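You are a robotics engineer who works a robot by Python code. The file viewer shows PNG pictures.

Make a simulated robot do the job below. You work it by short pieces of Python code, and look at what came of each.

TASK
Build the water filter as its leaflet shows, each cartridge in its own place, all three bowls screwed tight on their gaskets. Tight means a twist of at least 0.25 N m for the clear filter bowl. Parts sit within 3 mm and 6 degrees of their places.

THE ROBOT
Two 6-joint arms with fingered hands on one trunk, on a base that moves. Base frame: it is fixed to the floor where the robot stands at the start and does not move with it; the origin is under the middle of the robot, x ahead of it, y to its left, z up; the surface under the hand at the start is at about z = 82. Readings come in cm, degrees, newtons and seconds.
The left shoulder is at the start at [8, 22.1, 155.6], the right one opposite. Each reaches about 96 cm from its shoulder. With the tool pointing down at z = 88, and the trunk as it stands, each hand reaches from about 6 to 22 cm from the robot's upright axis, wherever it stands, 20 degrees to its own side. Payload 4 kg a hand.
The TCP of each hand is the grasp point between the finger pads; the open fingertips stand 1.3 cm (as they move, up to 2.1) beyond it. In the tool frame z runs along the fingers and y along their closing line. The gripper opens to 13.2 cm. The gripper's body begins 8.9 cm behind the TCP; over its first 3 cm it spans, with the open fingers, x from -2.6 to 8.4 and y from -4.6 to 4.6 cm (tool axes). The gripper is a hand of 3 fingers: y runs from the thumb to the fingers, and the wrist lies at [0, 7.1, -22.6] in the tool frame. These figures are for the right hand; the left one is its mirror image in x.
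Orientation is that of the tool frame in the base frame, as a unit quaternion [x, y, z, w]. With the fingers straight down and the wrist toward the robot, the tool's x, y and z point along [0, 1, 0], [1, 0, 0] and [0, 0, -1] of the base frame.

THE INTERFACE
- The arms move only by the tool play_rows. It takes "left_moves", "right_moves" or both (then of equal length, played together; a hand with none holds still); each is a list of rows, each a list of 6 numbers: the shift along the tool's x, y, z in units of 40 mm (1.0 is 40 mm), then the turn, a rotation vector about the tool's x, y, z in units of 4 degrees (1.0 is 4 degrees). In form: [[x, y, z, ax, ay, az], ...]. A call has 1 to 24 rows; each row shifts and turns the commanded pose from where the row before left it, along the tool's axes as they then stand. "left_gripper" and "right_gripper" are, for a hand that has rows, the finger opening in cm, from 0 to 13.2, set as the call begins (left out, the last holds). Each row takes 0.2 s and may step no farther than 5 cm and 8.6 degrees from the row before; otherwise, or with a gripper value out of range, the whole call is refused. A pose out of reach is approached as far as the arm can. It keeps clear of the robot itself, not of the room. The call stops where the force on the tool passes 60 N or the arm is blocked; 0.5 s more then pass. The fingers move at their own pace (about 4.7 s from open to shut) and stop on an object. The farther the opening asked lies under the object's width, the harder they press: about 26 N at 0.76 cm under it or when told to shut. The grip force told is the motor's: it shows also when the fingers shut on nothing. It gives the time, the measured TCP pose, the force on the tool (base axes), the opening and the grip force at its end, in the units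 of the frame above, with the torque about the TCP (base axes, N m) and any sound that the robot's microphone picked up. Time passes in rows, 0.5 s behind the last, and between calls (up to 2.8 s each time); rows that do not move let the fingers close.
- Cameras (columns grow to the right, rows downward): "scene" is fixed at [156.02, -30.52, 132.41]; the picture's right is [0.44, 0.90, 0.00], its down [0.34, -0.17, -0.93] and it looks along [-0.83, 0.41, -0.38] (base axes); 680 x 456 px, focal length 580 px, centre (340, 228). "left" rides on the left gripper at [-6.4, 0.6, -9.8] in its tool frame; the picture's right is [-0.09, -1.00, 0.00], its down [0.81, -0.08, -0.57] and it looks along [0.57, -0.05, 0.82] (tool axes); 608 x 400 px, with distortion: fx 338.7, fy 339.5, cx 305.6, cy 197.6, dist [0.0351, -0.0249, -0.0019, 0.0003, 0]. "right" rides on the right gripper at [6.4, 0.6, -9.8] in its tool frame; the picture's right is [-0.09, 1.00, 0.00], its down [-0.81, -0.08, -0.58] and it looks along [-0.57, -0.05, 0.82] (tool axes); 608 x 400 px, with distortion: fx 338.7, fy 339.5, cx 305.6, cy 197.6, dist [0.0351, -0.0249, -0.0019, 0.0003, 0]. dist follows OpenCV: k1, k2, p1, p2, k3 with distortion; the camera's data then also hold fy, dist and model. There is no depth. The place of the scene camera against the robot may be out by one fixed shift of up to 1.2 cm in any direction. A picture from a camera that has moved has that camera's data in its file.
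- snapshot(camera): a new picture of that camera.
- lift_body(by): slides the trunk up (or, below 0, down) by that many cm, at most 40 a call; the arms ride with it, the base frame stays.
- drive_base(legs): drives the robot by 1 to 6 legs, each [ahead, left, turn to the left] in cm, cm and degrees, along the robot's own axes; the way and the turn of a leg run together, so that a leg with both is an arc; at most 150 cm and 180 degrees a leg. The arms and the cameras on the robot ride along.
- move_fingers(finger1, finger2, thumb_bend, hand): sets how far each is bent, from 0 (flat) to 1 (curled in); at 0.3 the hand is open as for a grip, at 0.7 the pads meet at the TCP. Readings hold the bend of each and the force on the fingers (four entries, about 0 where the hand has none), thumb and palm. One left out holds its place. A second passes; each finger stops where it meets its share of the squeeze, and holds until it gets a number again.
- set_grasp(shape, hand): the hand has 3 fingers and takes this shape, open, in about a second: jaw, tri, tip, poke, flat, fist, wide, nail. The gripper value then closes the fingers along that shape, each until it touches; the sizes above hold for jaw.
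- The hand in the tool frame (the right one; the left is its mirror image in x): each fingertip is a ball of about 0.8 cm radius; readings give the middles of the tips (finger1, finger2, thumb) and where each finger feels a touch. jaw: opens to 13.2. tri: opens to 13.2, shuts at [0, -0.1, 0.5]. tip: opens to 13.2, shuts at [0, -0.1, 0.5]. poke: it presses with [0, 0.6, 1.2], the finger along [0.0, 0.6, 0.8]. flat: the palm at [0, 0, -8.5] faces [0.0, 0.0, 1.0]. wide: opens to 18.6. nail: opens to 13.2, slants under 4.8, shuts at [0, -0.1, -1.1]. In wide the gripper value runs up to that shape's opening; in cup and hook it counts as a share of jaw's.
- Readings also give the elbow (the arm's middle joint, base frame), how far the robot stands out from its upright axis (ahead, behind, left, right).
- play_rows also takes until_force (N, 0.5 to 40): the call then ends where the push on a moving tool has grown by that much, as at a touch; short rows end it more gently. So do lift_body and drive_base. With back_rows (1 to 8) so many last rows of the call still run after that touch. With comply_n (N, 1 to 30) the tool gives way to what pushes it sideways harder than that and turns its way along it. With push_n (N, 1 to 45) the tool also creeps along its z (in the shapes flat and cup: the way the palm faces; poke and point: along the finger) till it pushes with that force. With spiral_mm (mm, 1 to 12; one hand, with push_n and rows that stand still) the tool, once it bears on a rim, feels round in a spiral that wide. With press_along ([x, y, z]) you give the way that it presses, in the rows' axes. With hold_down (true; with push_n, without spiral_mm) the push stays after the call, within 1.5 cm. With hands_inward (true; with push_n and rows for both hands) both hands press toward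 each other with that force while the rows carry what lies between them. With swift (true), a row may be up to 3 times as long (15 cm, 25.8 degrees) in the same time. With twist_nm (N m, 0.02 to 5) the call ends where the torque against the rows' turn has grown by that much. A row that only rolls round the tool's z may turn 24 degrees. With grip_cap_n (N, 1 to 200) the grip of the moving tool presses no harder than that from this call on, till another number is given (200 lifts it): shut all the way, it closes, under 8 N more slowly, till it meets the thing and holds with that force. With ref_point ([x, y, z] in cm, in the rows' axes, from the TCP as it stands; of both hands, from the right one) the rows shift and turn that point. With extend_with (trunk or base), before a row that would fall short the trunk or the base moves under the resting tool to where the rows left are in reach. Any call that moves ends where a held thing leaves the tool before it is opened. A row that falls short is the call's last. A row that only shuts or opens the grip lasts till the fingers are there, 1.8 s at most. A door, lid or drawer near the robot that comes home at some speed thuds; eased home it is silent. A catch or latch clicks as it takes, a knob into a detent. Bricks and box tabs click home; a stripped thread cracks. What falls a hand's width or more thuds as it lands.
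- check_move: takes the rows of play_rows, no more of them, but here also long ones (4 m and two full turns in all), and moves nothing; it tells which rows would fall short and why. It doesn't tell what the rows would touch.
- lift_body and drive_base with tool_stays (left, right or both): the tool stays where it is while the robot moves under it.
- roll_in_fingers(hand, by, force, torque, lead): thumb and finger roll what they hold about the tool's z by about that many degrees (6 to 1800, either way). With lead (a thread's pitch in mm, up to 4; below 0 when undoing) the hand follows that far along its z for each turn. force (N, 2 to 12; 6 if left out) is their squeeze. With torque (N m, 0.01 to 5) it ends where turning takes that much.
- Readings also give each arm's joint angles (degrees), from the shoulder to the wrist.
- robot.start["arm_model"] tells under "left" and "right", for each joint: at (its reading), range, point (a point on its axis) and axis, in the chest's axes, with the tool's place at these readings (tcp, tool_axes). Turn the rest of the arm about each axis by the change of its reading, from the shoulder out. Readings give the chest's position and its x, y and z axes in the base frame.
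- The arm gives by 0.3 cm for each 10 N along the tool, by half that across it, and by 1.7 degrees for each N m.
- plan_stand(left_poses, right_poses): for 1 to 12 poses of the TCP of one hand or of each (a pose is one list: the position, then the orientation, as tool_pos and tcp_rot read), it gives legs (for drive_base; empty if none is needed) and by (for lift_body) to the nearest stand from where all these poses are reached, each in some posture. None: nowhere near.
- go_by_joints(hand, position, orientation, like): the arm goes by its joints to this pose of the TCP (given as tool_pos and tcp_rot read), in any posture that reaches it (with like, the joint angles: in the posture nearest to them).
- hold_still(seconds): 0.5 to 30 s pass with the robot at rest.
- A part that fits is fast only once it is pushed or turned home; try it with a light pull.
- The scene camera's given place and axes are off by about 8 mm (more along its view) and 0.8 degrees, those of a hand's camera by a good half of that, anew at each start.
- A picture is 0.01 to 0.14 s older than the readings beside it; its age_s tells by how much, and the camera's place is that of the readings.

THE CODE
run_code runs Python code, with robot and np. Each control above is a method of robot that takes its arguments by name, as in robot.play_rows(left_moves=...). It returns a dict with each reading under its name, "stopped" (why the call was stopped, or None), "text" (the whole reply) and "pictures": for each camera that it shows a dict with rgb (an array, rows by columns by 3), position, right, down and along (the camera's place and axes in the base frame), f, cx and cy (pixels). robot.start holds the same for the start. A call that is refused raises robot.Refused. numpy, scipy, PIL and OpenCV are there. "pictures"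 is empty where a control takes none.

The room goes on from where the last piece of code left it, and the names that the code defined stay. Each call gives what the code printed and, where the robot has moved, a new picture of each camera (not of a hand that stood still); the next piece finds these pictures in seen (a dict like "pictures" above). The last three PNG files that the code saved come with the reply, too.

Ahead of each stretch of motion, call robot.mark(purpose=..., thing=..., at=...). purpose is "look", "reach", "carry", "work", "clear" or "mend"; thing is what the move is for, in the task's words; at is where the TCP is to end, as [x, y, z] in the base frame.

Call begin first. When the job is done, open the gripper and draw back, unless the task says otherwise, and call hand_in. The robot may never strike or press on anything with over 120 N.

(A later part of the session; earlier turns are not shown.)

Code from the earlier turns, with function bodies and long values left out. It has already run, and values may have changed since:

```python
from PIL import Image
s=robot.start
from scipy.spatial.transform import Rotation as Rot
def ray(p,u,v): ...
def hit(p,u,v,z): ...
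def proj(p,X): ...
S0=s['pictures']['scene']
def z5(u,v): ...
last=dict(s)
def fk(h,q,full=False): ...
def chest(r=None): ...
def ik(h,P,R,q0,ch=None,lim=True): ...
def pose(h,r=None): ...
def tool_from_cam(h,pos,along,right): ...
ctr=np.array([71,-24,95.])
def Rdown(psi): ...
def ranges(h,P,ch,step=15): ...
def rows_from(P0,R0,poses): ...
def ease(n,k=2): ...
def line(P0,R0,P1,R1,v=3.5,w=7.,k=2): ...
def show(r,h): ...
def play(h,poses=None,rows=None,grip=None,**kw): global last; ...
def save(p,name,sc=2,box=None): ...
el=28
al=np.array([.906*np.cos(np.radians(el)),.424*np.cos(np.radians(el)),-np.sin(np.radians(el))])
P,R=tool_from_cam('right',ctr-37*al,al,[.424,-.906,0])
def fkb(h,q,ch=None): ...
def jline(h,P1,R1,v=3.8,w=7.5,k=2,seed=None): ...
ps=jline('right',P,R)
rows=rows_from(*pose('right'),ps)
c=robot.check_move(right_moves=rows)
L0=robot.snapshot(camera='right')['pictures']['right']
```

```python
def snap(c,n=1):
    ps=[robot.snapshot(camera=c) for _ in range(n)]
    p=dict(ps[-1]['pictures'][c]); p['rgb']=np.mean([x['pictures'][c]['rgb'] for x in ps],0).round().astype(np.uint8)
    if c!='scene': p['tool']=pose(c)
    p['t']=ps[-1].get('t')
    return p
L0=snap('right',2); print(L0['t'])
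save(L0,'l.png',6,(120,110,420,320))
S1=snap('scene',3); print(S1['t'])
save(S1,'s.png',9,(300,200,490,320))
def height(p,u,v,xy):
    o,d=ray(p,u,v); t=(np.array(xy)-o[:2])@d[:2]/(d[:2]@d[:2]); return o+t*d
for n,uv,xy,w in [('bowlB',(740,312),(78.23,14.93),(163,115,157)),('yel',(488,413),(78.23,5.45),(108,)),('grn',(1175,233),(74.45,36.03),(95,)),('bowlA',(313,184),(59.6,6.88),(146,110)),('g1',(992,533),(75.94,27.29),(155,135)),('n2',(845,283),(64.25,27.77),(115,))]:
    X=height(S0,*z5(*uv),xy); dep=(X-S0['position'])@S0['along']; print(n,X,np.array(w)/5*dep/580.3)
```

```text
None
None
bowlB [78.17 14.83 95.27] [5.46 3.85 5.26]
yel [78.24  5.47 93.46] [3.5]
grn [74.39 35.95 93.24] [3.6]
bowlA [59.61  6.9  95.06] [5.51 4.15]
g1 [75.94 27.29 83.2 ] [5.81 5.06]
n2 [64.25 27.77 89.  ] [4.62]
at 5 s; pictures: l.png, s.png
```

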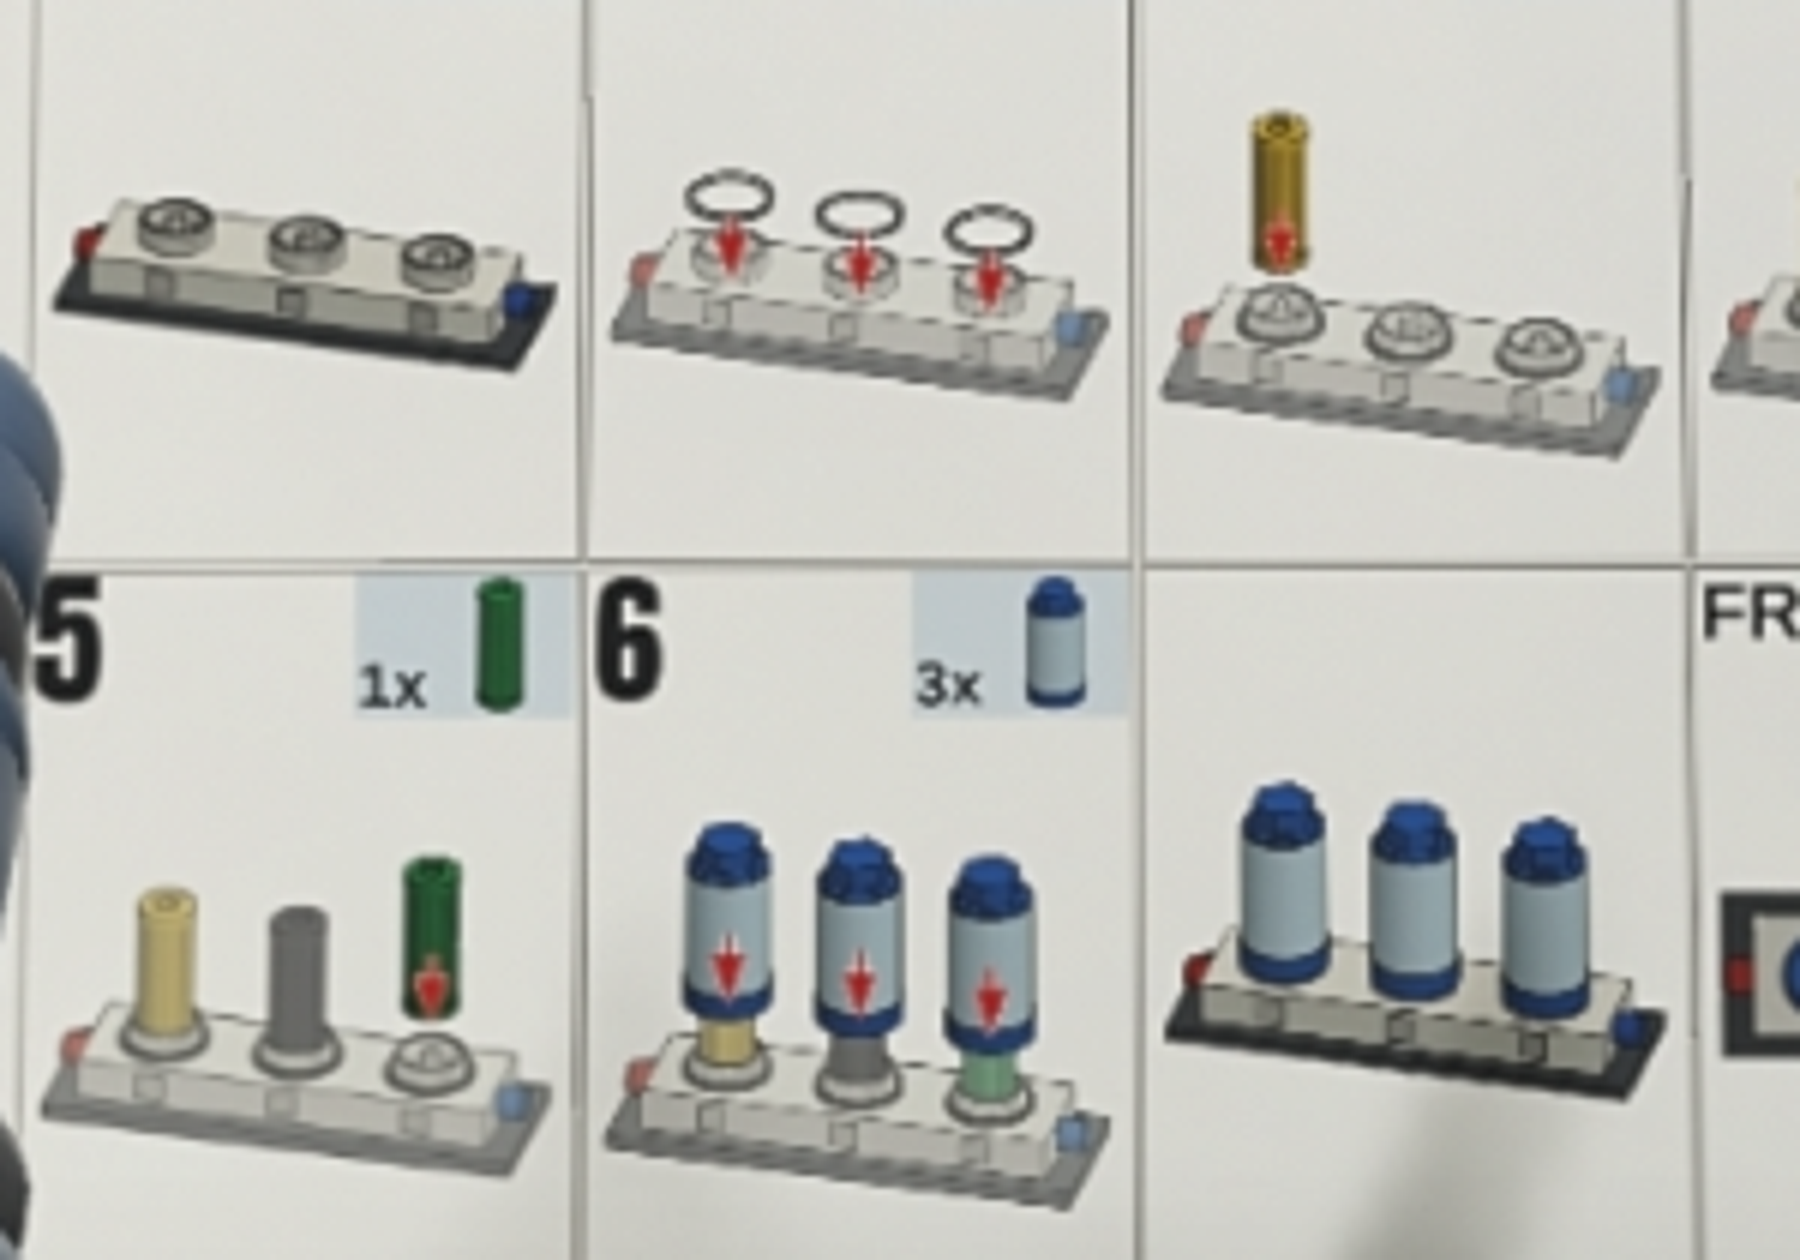

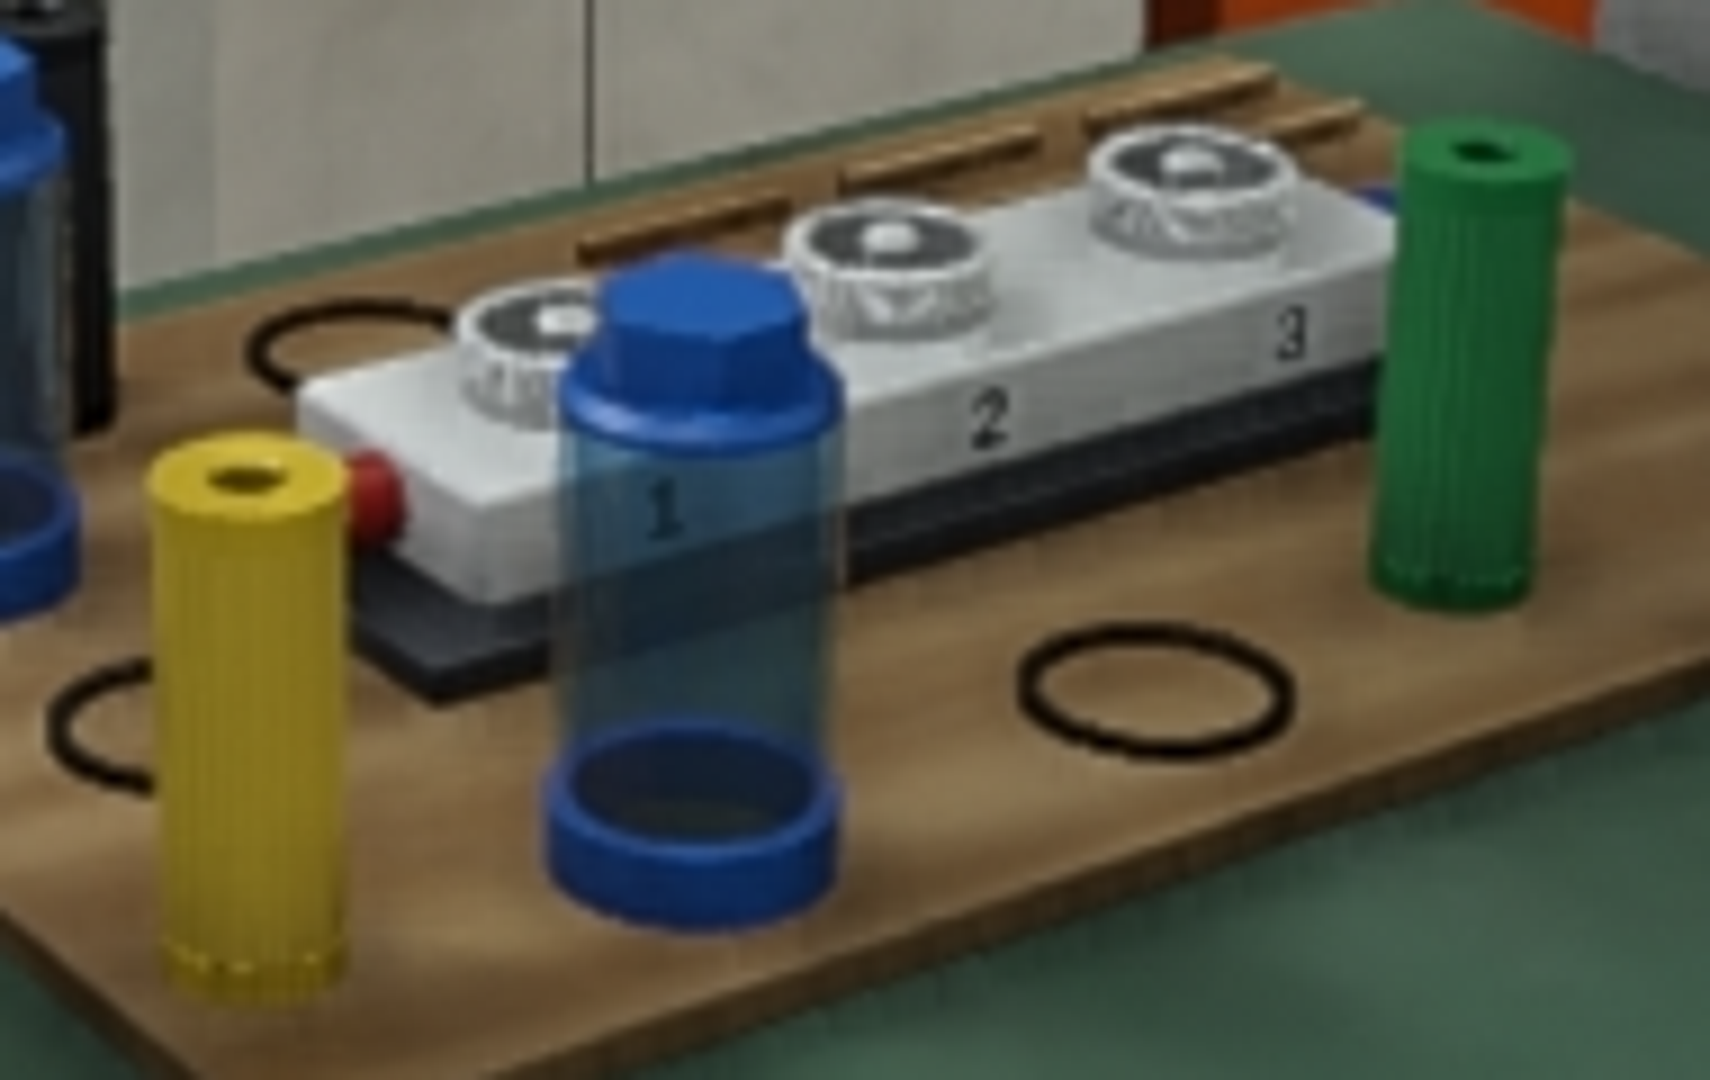

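```python
def quat(R): return [float(x) for x in Rot.from_matrix(R).as_quat()]
want=[(76,27.3,85,120),(68.4,8.5,85,140),(52.4,20.6,85,120),(78.2,5.5,92,120),(74,49.5,95,150),(78.2,15,95,140),(64.3,27.8,114,160),(64.3,27.8,99,60)]
print(robot.plan_stand(left_poses=[list(w[:3])+quat(Rdown(w[3])) for w in want])['text'])
for dx,dz in((8,0),(10,0),(12,0)):
    ch=(np.array([.54+dx,.09,155.49+dz]),np.eye(3)); print(dx,dz)
    for w in want:
        q,e=ik('left',w[:3],Rdown(w[3]),[0,20,0,60,0,-70,100],ch); print(w,q,round(e,2))
P1=np.array([41,42,104.]);R1=Rdown(120)
ps=jline('left',P1,R1,w=8.2)
for p,r in ps: print(p,r[:,2],p+r@[0,8,1],p+r@[0,7.1,-22.6])
rows=rows_from(*pose('left'),ps)
c=robot.check_move(left_moves=rows); print(c['text'])
```

```text
legs: None
by: None
8 0
(76, 27.3, 85, 120) [ 11.13  43.76   0.    12.11  50.2  -51.13  77.66] 2.38
(68.4, 8.5, 85, 140) [-11.    19.6    0.    52.67  29.14 -39.89 133.87] 0.0
(52.4, 20.6, 85, 120) [  8.04  -5.64   0.    84.44  40.19 -67.5   99.85] 0.0
(78.2, 5.5, 92, 120) [-10.19  49.49   0.    12.11  45.84 -43.22 100.96] 0.08
(74, 49.5, 95, 150) [ 30.92  43.31   0.    30.05  40.96 -58.85 101.78] 0.0
(78.2, 15, 95, 140) [ -2.61  32.25   0.    49.91  29.5  -52.51 130.67] 0.0
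(64.3, 27.8, 114, 160) [ 11.06  12.95   0.   112.26  19.36 -89.67 155.11] 0.0
(64.3, 27.8, 99, 60) [  12.25   24.09    0.     67.56   32.22 -115.     56.79] 2.2
10 0
(76, 27.3, 85, 120) [ 11.66  43.02   0.    12.11  50.16 -52.05  77.28] 1.08
(68.4, 8.5, 85, 140) [-11.48  15.61   0.    58.56  27.75 -41.34 135.87] 0.0
(52.4, 20.6, 85, 120) [  8.55  -8.63   0.    87.36  40.26 -67.77  99.39] 0.0
(78.2, 5.5, 92, 120) [-10.54  37.33   0.    35.74  38.62 -51.6  111.79] 0.0
(74, 49.5, 95, 150) [ 31.93  37.21   0.    41.28  39.3  -63.4  104.7 ] 0.0
(78.2, 15, 95, 140) [ -2.7   27.78   0.    57.33  28.4  -55.04 132.54] 0.0
(64.3, 27.8, 114, 160) [ 11.61  10.3    0.   115.92  19.68 -90.77 155.03] 0.0
(64.3, 27.8, 99, 60) [  12.42   20.1     0.     72.82   32.35 -115.     57.47] 3.04
12 0
(76, 27.3, 85, 120) [ 12.22  37.78   0.    21.38  47.61 -55.95  81.19] 0.0
(68.4, 8.5, 85, 140) [-12.    11.94   0.    63.69  26.65 -42.4  137.54] 0.0
(52.4, 20.6, 85, 120) [  9.14 -11.57   0.    90.06  40.39 -67.95  98.74] 0.0
(78.2, 5.5, 92, 120) [-10.92  31.52   0.    45.95  36.49 -54.87 115.5 ] 0.0
(74, 49.5, 95, 150) [ 32.99  32.7    0.    49.17  38.51 -66.69 106.13] 0.0
(78.2, 15, 95, 140) [ -2.8   23.78   0.    63.67  27.61 -57.06 133.97] 0.0
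(64.3, 27.8, 114, 160) [ 12.21   7.63   0.   119.45  20.03 -91.75 154.87] 0.0
(64.3, 27.8, 99, 60) [  12.62   16.07    0.     78.04   32.4  -115.     57.98] 3.75
[29.85 59.02 94.1 ] [ 0.02  0.02 -1.  ] [37.87 59.31 93.28] [ 36.45  58.79 116.85]
[31.01 59.17 94.19] [ 0.06  0.06 -1.  ] [39.01 60.05 93.76] [ 36.59  58.43 117.2 ]
[32.63 59.34 94.46] [ 0.12  0.13 -0.98] [40.5  61.1  94.63] [ 36.78  57.89 117.73]
[34.1  59.41 94.85] [ 0.17  0.19 -0.97] [41.69 62.03 95.62] [ 36.95  57.34 118.27]
[35.4  59.39 95.33] [ 0.2   0.24 -0.95] [42.57 62.83 96.65] [ 37.11  56.77 118.81]
[36.54 59.24 95.87] [ 0.22  0.29 -0.93] [43.16 63.48 97.68] [ 37.25  56.2  119.36]
[37.51 58.95 96.45] [ 0.23  0.33 -0.92] [43.46 63.93 98.65] [ 37.37  55.62 119.9 ]
[38.33 58.52 97.03] [ 0.23  0.36 -0.9 ] [43.52 64.17 99.52] [ 37.48  55.03 120.45]
[39.01 57.92 97.61] [ 0.23  0.38 -0.9 ] [ 43.35  64.17 100.27] [ 37.57  54.44 121.  ]
[39.57 57.14 98.18] [ 0.21  0.4  -0.89] [ 43.    63.92 100.88] [ 37.64  53.83 121.55]
[40.01 56.19 98.72] [ 0.19  0.4  -0.9 ] [ 42.51  63.39 101.34] [ 37.69  53.22 122.11]
[40.36 55.04 99.25] [ 0.17  0.39 -0.91] [ 41.91  62.58 101.67] [ 37.73  52.61 122.67]
[40.63 53.71 99.78] [ 0.15  0.37 -0.92] [ 41.25  61.46 101.88] [ 37.75  51.98 123.23]
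[ 40.84  52.18 100.31] [ 0.12  0.33 -0.94] [ 40.54  60.05 102.01] [ 37.74  51.36 123.79]
[ 40.99  50.46 100.89] [ 0.1   0.29 -0.95] [ 39.83  58.35 102.09] [ 37.72  50.72 124.35]
[ 41.08  48.57 101.51] [ 0.07  0.23 -0.97] [ 39.11  56.36 102.19] [ 37.68  50.09 124.91]
[ 41.12  46.52 102.23] [ 0.05  0.16 -0.99] [ 38.4   54.11 102.33] [ 37.63  49.44 125.47]
[ 41.09  44.32 103.05] [ 0.02  0.09 -1.  ] [ 37.7   51.62 102.59] [ 37.55  48.8  126.04]
[ 41.04  42.78 103.67] [ 0.01  0.03 -1.  ] [ 37.23  49.84 102.84] [ 37.48  48.37 126.41]
[ 41.  42. 104.] [ 0. -0. -1.] [ 37.    48.93 103.  ] [ 37.45  48.15 126.6 ]
every row is in reach
left fingertips at the last pose, as now bent (base frame): [[38.1, 49.0, 103.6], [36.0, 47.8, 103.6], [44.5, 35.5, 103.7]]
at 5 s; pictures: scene
```

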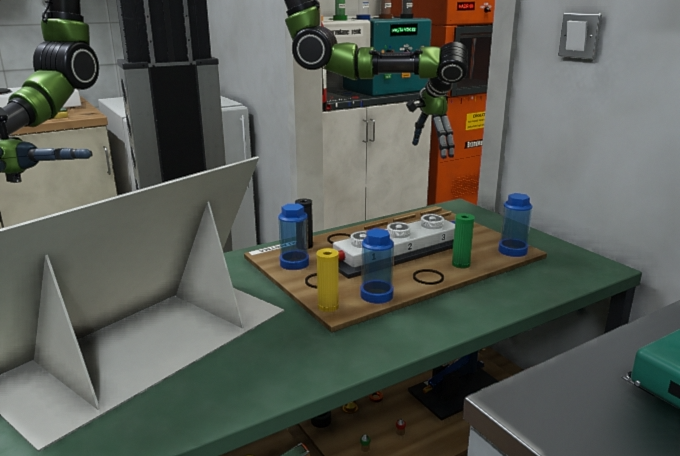

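```python
Lf0=s['pictures']['left']
print(hit(Lf0,192,237,0),hit(Lf0,197,205,0),hit(Lf0,160,122,82),hit(Lf0,135,0,82),hit(Lf0,50,124,82))
def psi_of(R): return np.degrees(np.arctan2(R[1,1],R[0,1]))
def curve(h,wps,v=4.,w=8.,k=2,rad=4.,start=None):
    """rounded polyline through (x,y,z,psi) points from the present pose; the present tilt fades out"""
    P0,R0=start or pose(h); p0=psi_of(R0)
    p0+=360*round((wps[0][3]-p0)/360)
    tilt=Rot.from_matrix(R0@Rdown(p0).T).as_rotvec()
    W=np.array([list(P0)+[p0]]+[list(x) for x in wps],float); sc=np.array([1,1,1,v/w]); W=W*sc
    pts=[W[0]]
    for i in range(1,len(W)-1):
        a,b=W[i-1]-W[i],W[i+1]-W[i]; la,lb=np.linalg.norm(a),np.linalg.norm(b)
        A=W[i]+a/la*min(rad,la*(.9 if i==1 else .5)); B=W[i]+b/lb*min(rad,lb*(.9 if i==len(W)-2 else .5))
        pts+=[(1-t)**2*A+2*t*(1-t)*W[i]+t*t*B for t in np.linspace(0,1,15)]
    pts=np.array(pts+[W[-1]]); d=np.diff(pts,axis=0)
    L=np.r_[0,np.cumsum(np.maximum(np.linalg.norm(d[:,:3],axis=1),abs(d[:,3]))+1e-9)]
    n=1
    while np.diff(np.r_[0,ease(n,k)]).max()*L[-1]>v: n+=1
    out=[]
    for t in ease(n,k):
        x=np.array([np.interp(t*L[-1],L,pts[:,j]) for j in range(4)])/sc
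        out.append((x[:3],Rot.from_rotvec(tilt*(1-t)).as_matrix()@Rdown(x[3])))
    return out
def test(h,ps,verbose=False,ch=None,q=None):
    q=np.array(last[h+'_joint angles'] if q is None else q); worst=0
    for p,r in ps:
        q,e=ik(h,p,r,q,ch); worst=max(worst,e)
        if verbose: print(p,round(psi_of(r)),q,round(e,2))
    print(len(ps),'rows, worst',round(worst,2),'end q',q); return worst
def check(h,ps):
    c=robot.check_move(**{h+'_moves':rows_from(*pose(h),ps)}); t=c['text'].split('\n')[0]; print(t); return t.startswith('every row')
ps=curve('left',[(35,53,95,40),(41,42,103,120)],rad=10)
test('left',ps,True); check('left',ps)
```

```text
[ 67.03 149.19  -0.  ] [ 63.56 132.65   0.  ] [38.71 62.62 82.  ] [38.96 55.46 82.  ] [46.15 63.5  82.  ]
[29.61 58.56 94.14] 2 [  52.01   13.6     0.     76.88  -32.73 -115.    -57.21] 0.18
[30.33 57.82 94.25] 7 [  51.79   13.89    0.     75.24  -30.05 -115.    -51.7 ] 1.57
[31.41 56.71 94.42] 15 [  51.3    14.56    0.     72.47  -25.45 -115.    -42.9 ] 3.45
[32.48 55.59 94.6 ] 22 [  50.57   15.59    0.     69.29  -20.19 -115.    -33.44] 5.01
[33.49 54.49 94.85] 30 [  49.66   16.88    0.     65.99  -14.41 -115.    -23.54] 6.28
[34.4  53.41 95.21] 37 [  48.68   18.      0.     63.38   -8.31 -115.    -13.43] 7.29
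[35.2  52.34 95.69] 45 [  47.69   17.9     0.     63.27   -2.04 -115.     -3.24] 8.07
[35.9  51.29 96.29] 53 [  46.64   15.55    0.     67.36    4.35 -115.      7.24] 8.6
[36.5  50.25 97.  ] 60 [  45.56   12.3     0.     73.47   10.77 -115.     18.13] 8.82
[37.06 49.22 97.75] 68 [  44.53    9.54    0.     79.29   17.02 -115.     29.14] 8.62
[37.62 48.19 98.5 ] 75 [  43.68    7.54    0.     84.32   22.83 -115.     39.88] 7.98
[38.19 47.16 99.25] 83 [  43.08    6.18    0.     88.68   28.05 -115.     50.11] 6.97
[ 38.75  46.13 100.  ] 90 [  42.73    5.29    0.     92.51   32.59 -115.     59.74] 5.63
[ 39.31  45.09 100.75] 98 [  42.58    4.75    0.     95.97   36.41 -115.     68.82] 4.03
[ 39.87  44.06 101.5 ] 105 [  42.52    4.44    0.     99.18   39.5  -115.     77.45] 2.25
[ 40.44  43.03 102.25] 113 [  42.47    4.31    0.    102.24   41.84 -115.     85.74] 0.32
[ 40.81  42.34 102.75] 118 [  41.82    3.54    0.    104.28   42.43 -112.73   91.04] 0.0
[ 41.  42. 103.] 120 [  41.36    3.03    0.    105.3    42.48 -111.21   93.65] 0.0
18 rows, worst 8.82 end q [  41.36    3.03    0.    105.3    42.48 -111.21   93.65]
left hand would fall short: row 2, 3, 4, 5, 6, 7, 8, 9, 10, 11, 12, 13, 14, 15, 16, 17, 18 (row 2: joint 5 at its end (1 is at the shoulder); short by 1.1 cm and 5.0 degrees; another posture of the arm reaches the last pose; with extend_with the robot looks for a place from which the rows are in reach)
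at 5 s; pictures: scene
```

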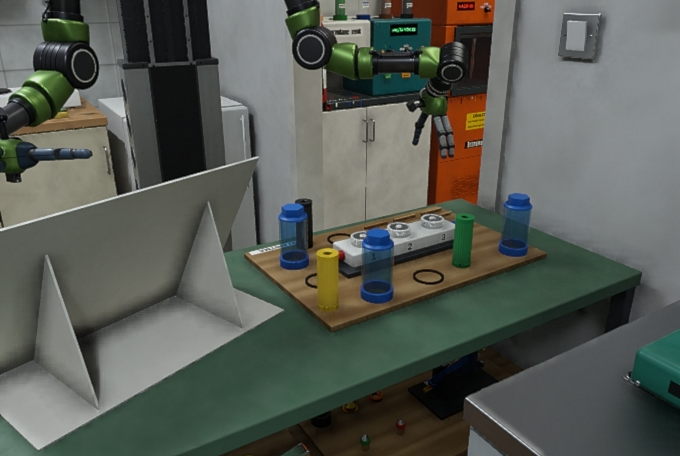

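```python
P1=np.array([44,28,102.]);R1=Rdown(110)
ps=jline('left',P1,R1,w=8.2)
for p,r in ps: print(p,r[:,2],p+r@[0,8,1],p+r@[0,7.1,-22.6])
check('left',ps)
```

```text
[30.12 58.88 94.04] [ 0.02  0.03 -1.  ] [38.13 59.13 93.24] [ 36.67  58.52 116.8 ]
[31.8  58.71 94.04] [ 0.07  0.08 -0.99] [39.82 59.48 93.67] [ 37.23  57.61 117.07]
[34.2  58.32 94.19] [ 0.14  0.15 -0.98] [42.11 59.87 94.5 ] [ 38.02  56.24 117.48]
[36.4  57.76 94.5 ] [ 0.19  0.21 -0.96] [44.06 60.07 95.49] [ 38.74  54.84 117.89]
[38.38 57.   94.92] [ 0.23  0.27 -0.93] [45.66 60.07 96.54] [ 39.38  53.42 118.32]
[40.13 56.04 95.41] [ 0.26  0.32 -0.91] [46.89 59.86 97.59] [ 39.97  51.98 118.75]
[41.63 54.89 95.94] [ 0.28  0.36 -0.89] [47.76 59.42 98.56] [ 40.48  50.53 119.19]
[42.9  53.52 96.46] [ 0.29  0.39 -0.88] [48.29 58.74 99.4 ] [ 40.92  49.07 119.64]
[43.93 51.94 96.97] [ 0.29  0.41 -0.87] [ 48.51  57.81 100.06] [ 41.29  47.6  120.1 ]
[44.74 50.14 97.44] [ 0.27  0.41 -0.87] [ 48.46  56.59 100.54] [ 41.6   46.13 120.57]
[45.33 48.11 97.87] [ 0.26  0.41 -0.88] [ 48.16  55.07 100.81] [ 41.83  44.67 121.05]
[45.72 45.86 98.29] [ 0.23  0.39 -0.89] [ 47.65  53.23 100.91] [ 41.99  43.2  121.53]
[45.92 43.37 98.7 ] [ 0.2   0.36 -0.91] [ 46.97  51.06 100.88] [ 42.09  41.74 122.02]
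[45.92 40.66 99.14] [ 0.17  0.31 -0.93] [ 46.12  48.56 100.76] [ 42.12  40.29 122.52]
[45.74 37.74 99.65] [ 0.13  0.25 -0.96] [ 45.13  45.72 100.64] [ 42.08  38.86 123.03]
[ 45.36  34.63 100.27] [ 0.09  0.18 -0.98] [ 43.99  42.57 100.58] [ 41.98  37.44 123.55]
[ 44.78  31.37 101.04] [ 0.05  0.1  -0.99] [ 42.71  39.15 100.68] [ 41.81  36.05 124.07]
[ 44.28  29.13 101.66] [ 0.02  0.03 -1.  ] [ 41.76  36.75 100.86] [ 41.66  35.13 124.42]
[ 44.  28. 102.] [ 0. -0. -1.] [ 41.26  35.52 101.  ] [ 41.57  34.67 124.6 ]
every row is in reach
at 5 s; pictures: scene
```

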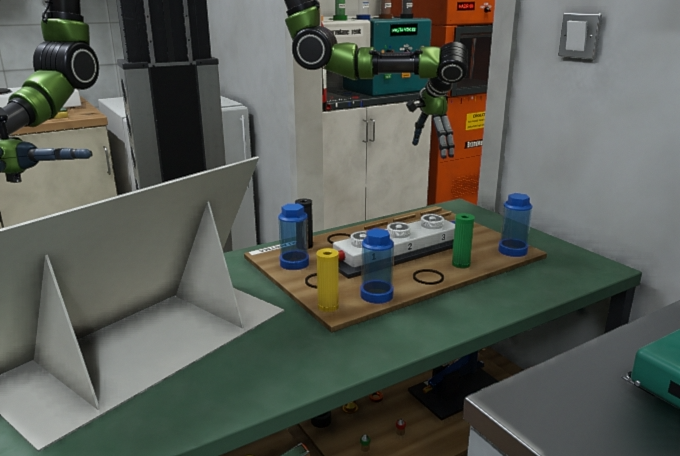

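```python
def jline2(h,P1,R1,n,lead):
    q0=np.array(last[h+'_joint angles'],float); q1,e=ik(h,P1,R1,q0); assert e<.1
    P0,R0=pose(h); p,r=fkb(h,q0); dP=P0-p; dR=Rot.from_matrix(R0@r.T).as_rotvec(); ps=[]
    for t in ease(n,2):
        p,r=fkb(h,q0+(q1-q0)*(1-(1-min(t,1))**np.array(lead))); ps.append((p+dP*(1-t),Rot.from_rotvec(dR*(1-t)).as_matrix()@r))
    return ps
P1=np.array([42,29,102.])
ps=jline2('left',P1,R1,20,[1.7,1,1,1,1,1,1])
ym=max((p+r@[x,8,1])[1] for p,r in ps for x in(-2,2) if (p+r@[x,8,1])[0]>39); print(ym)
rows=np.array(rows_from(*pose('left'),ps)); print(np.linalg.norm(rows[:,3:],axis=1).max()*4)
if ym<61 and check('left',ps):
    robot.mark(purpose='reach',thing='gasket',at=[76,27.3,85])
    r=play('left',ps)
    A1=snap('left'); print(r['stands out'],r['chest position'])
```

```text
60.80819025176937
7.911512172107709
every row is in reach
t 10.0 stopped None | [ 41.76  28.98 102.08] z [-0.  0. -1.] psi 109.9 F [0.3, 0.0, -0.1] T [-0.02, -0.03, 0.0] open 13.19 grip 0.3 ff [0.0, 0.0, 0.1, 0.0, 0.0, 0.1] q [23.5, -5.4, 0.0, 113.1, 41.8, -105.7, 98.9]
[55.6, 29.0, 41.8, 55.1] [0.19, -0.16, 155.62]
at 10 s; pictures: scene, left
```

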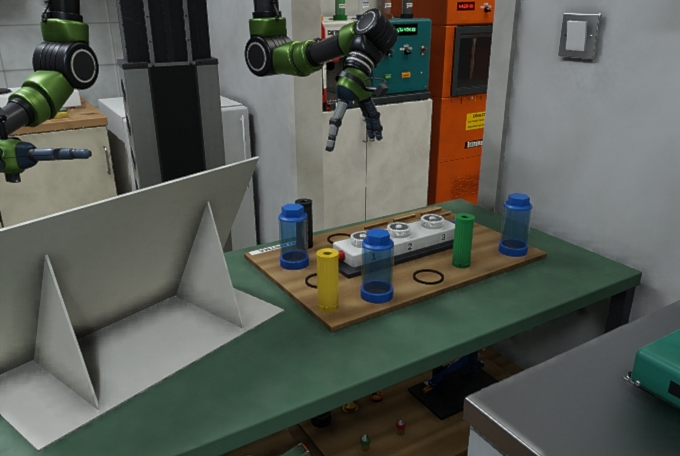

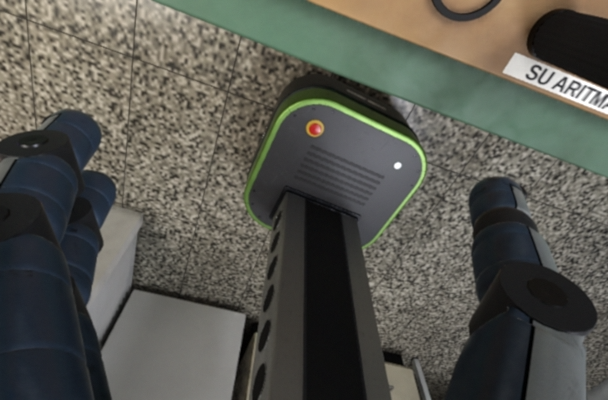

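```python
save(A1,'l.png',4,(200,0,500,280))
for z in (10,20,30):
    print(z,hit(A1,355,82,z),hit(A1,355,108,z),hit(A1,255,165,z),hit(A1,400,212,z))
print(hit(A1,150,0,82),hit(A1,607,176,82))
```

```text
10 [26.72  5.72 10.  ] [19.92  1.75 10.  ] [-12.17  22.68  10.  ] [ -7.84 -33.92  10.  ]
20 [28.76  8.27 20.  ] [22.63  4.69 20.  ] [-6.3  23.56 20.  ] [ -2.4  -27.47  20.  ]
30 [30.81 10.81 30.  ] [25.35  7.63 30.  ] [-0.44 24.44 30.  ] [  3.04 -21.03  30.  ]
[40.03 41.13 82.  ] [44.1  -3.85 82.  ]
at 10 s; pictures: l.png
```

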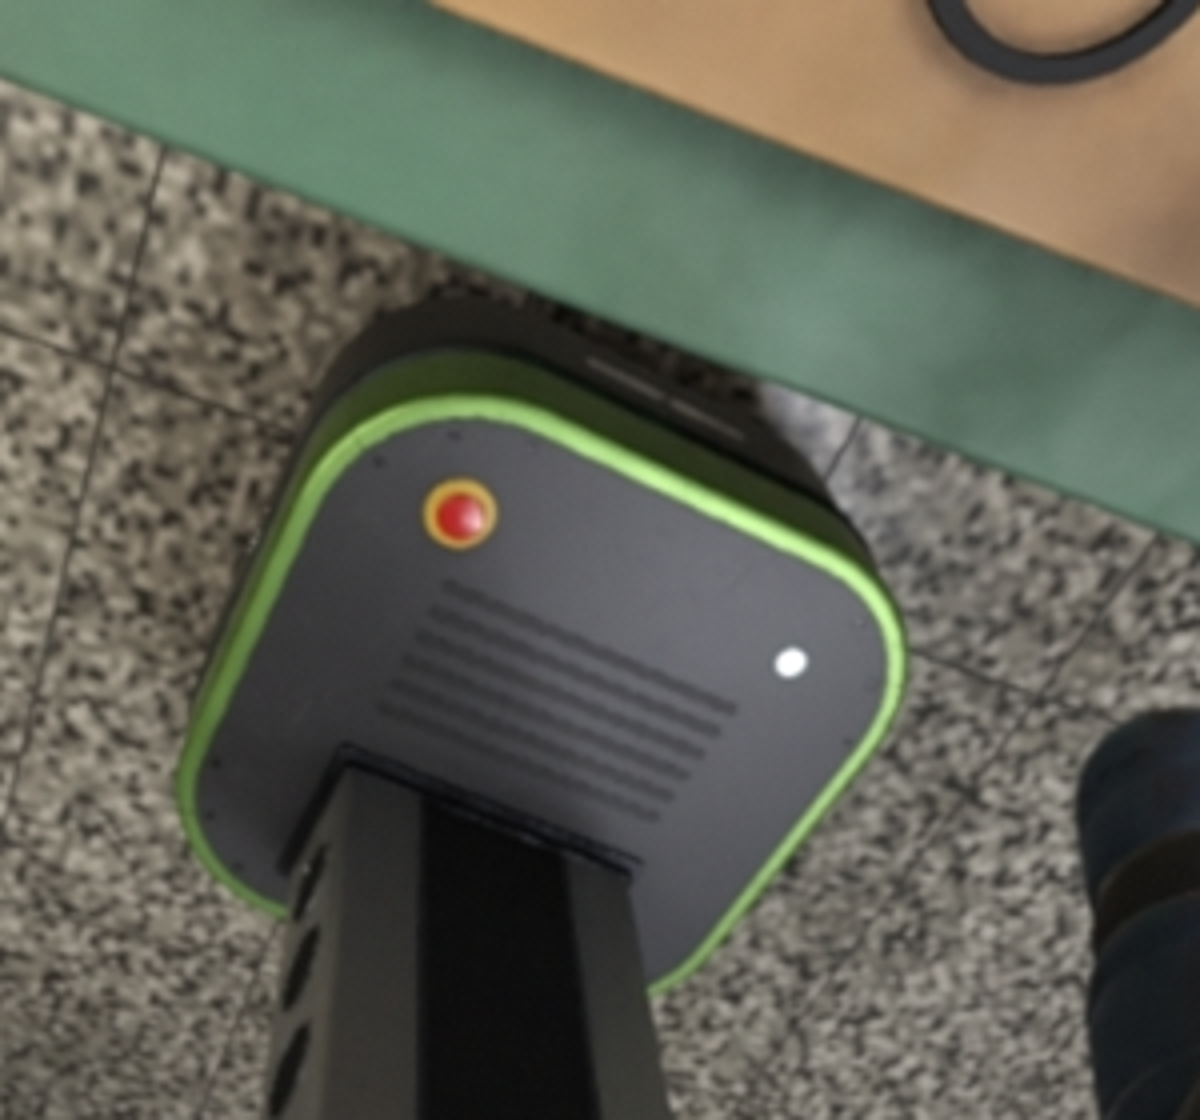

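```python
robot.mark(purpose='reach',thing='gasket',at=[76,27.3,85])
r=robot.drive_base(legs=[[11,0,0]]); last={**last,**r}; show(r,'left'); print(r['robot x, y, heading'],r['chest position'],r['chest axes'])
A2=snap('left',2)
ps=curve('left',[(74,27,104,140)])
test('left',ps); ok=check('left',ps)
```

```text
t 12.0 stopped None | [ 52.6   29.16 102.07] z [ 0.  0. -1.] psi 109.9 F [-0.1, -0.6, 0.7] T [-0.01, 0.01, 0.02] open 13.19 grip 0.0 ff [0.1, 0.0, 0.1, 0.1, 0.0, 0.0] q [23.6, -5.4, 0.0, 113.3, 41.8, -105.8, 98.9]
[11.14, -0.16, -0.1] [10.94, -0.07, 155.52] [[1.0, 0.0, -0.0004], [0.0, 1.0, 0.0003], [0.0004, -0.0003, 1.0]]
8 rows, worst 0.0 end q [ 10.85  20.65   0.    83.42  30.63 -78.14 129.81]
every row is in reach
at 12 s; pictures: scene, right, left
```

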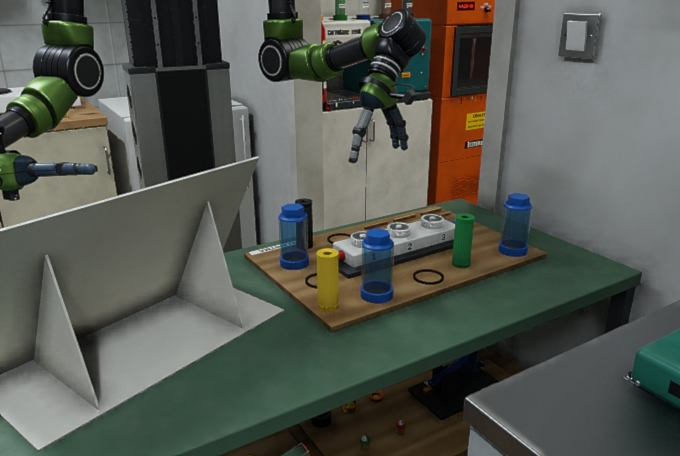

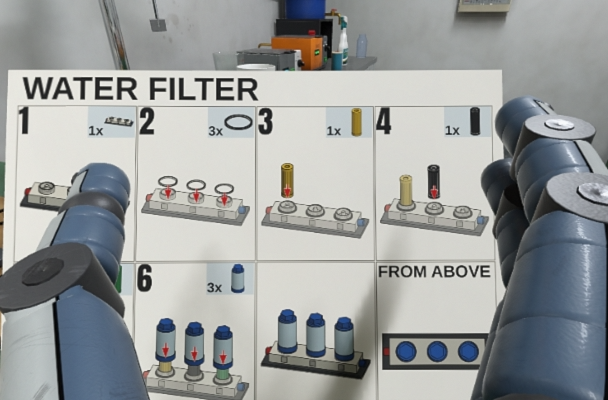

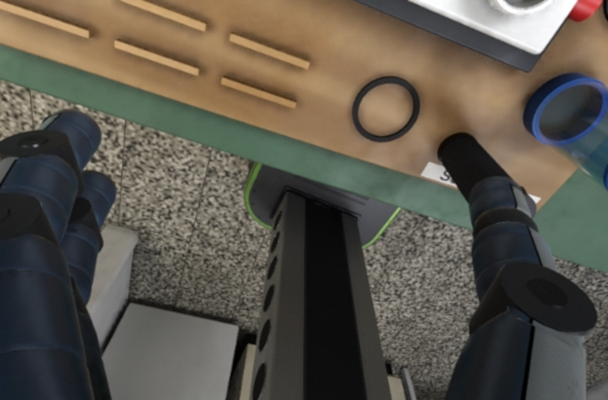

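```python
ps=curve('left',[(74.5,27,102,135)])
r=play('left',ps)
A3=snap('left',3); save(A3,'l.png',3)
RL=snap('right',2); save(RL,'r.png',5,(130,150,500,400))
```

```text
t 14.1 stopped None | [ 74.68  26.91 101.96] z [ 0.  0. -1.] psi 134.9 F [0.3, -0.2, 0.2] T [0.02, -0.02, -0.01] open 13.19 grip 0.1 ff [0.0, 0.0, 0.1, 0.1, 0.0, 0.0] q [11.0, 21.2, 0.0, 79.8, 33.0, -78.1, 123.7]
at 14 s; pictures: scene, left, l.png, r.png
```

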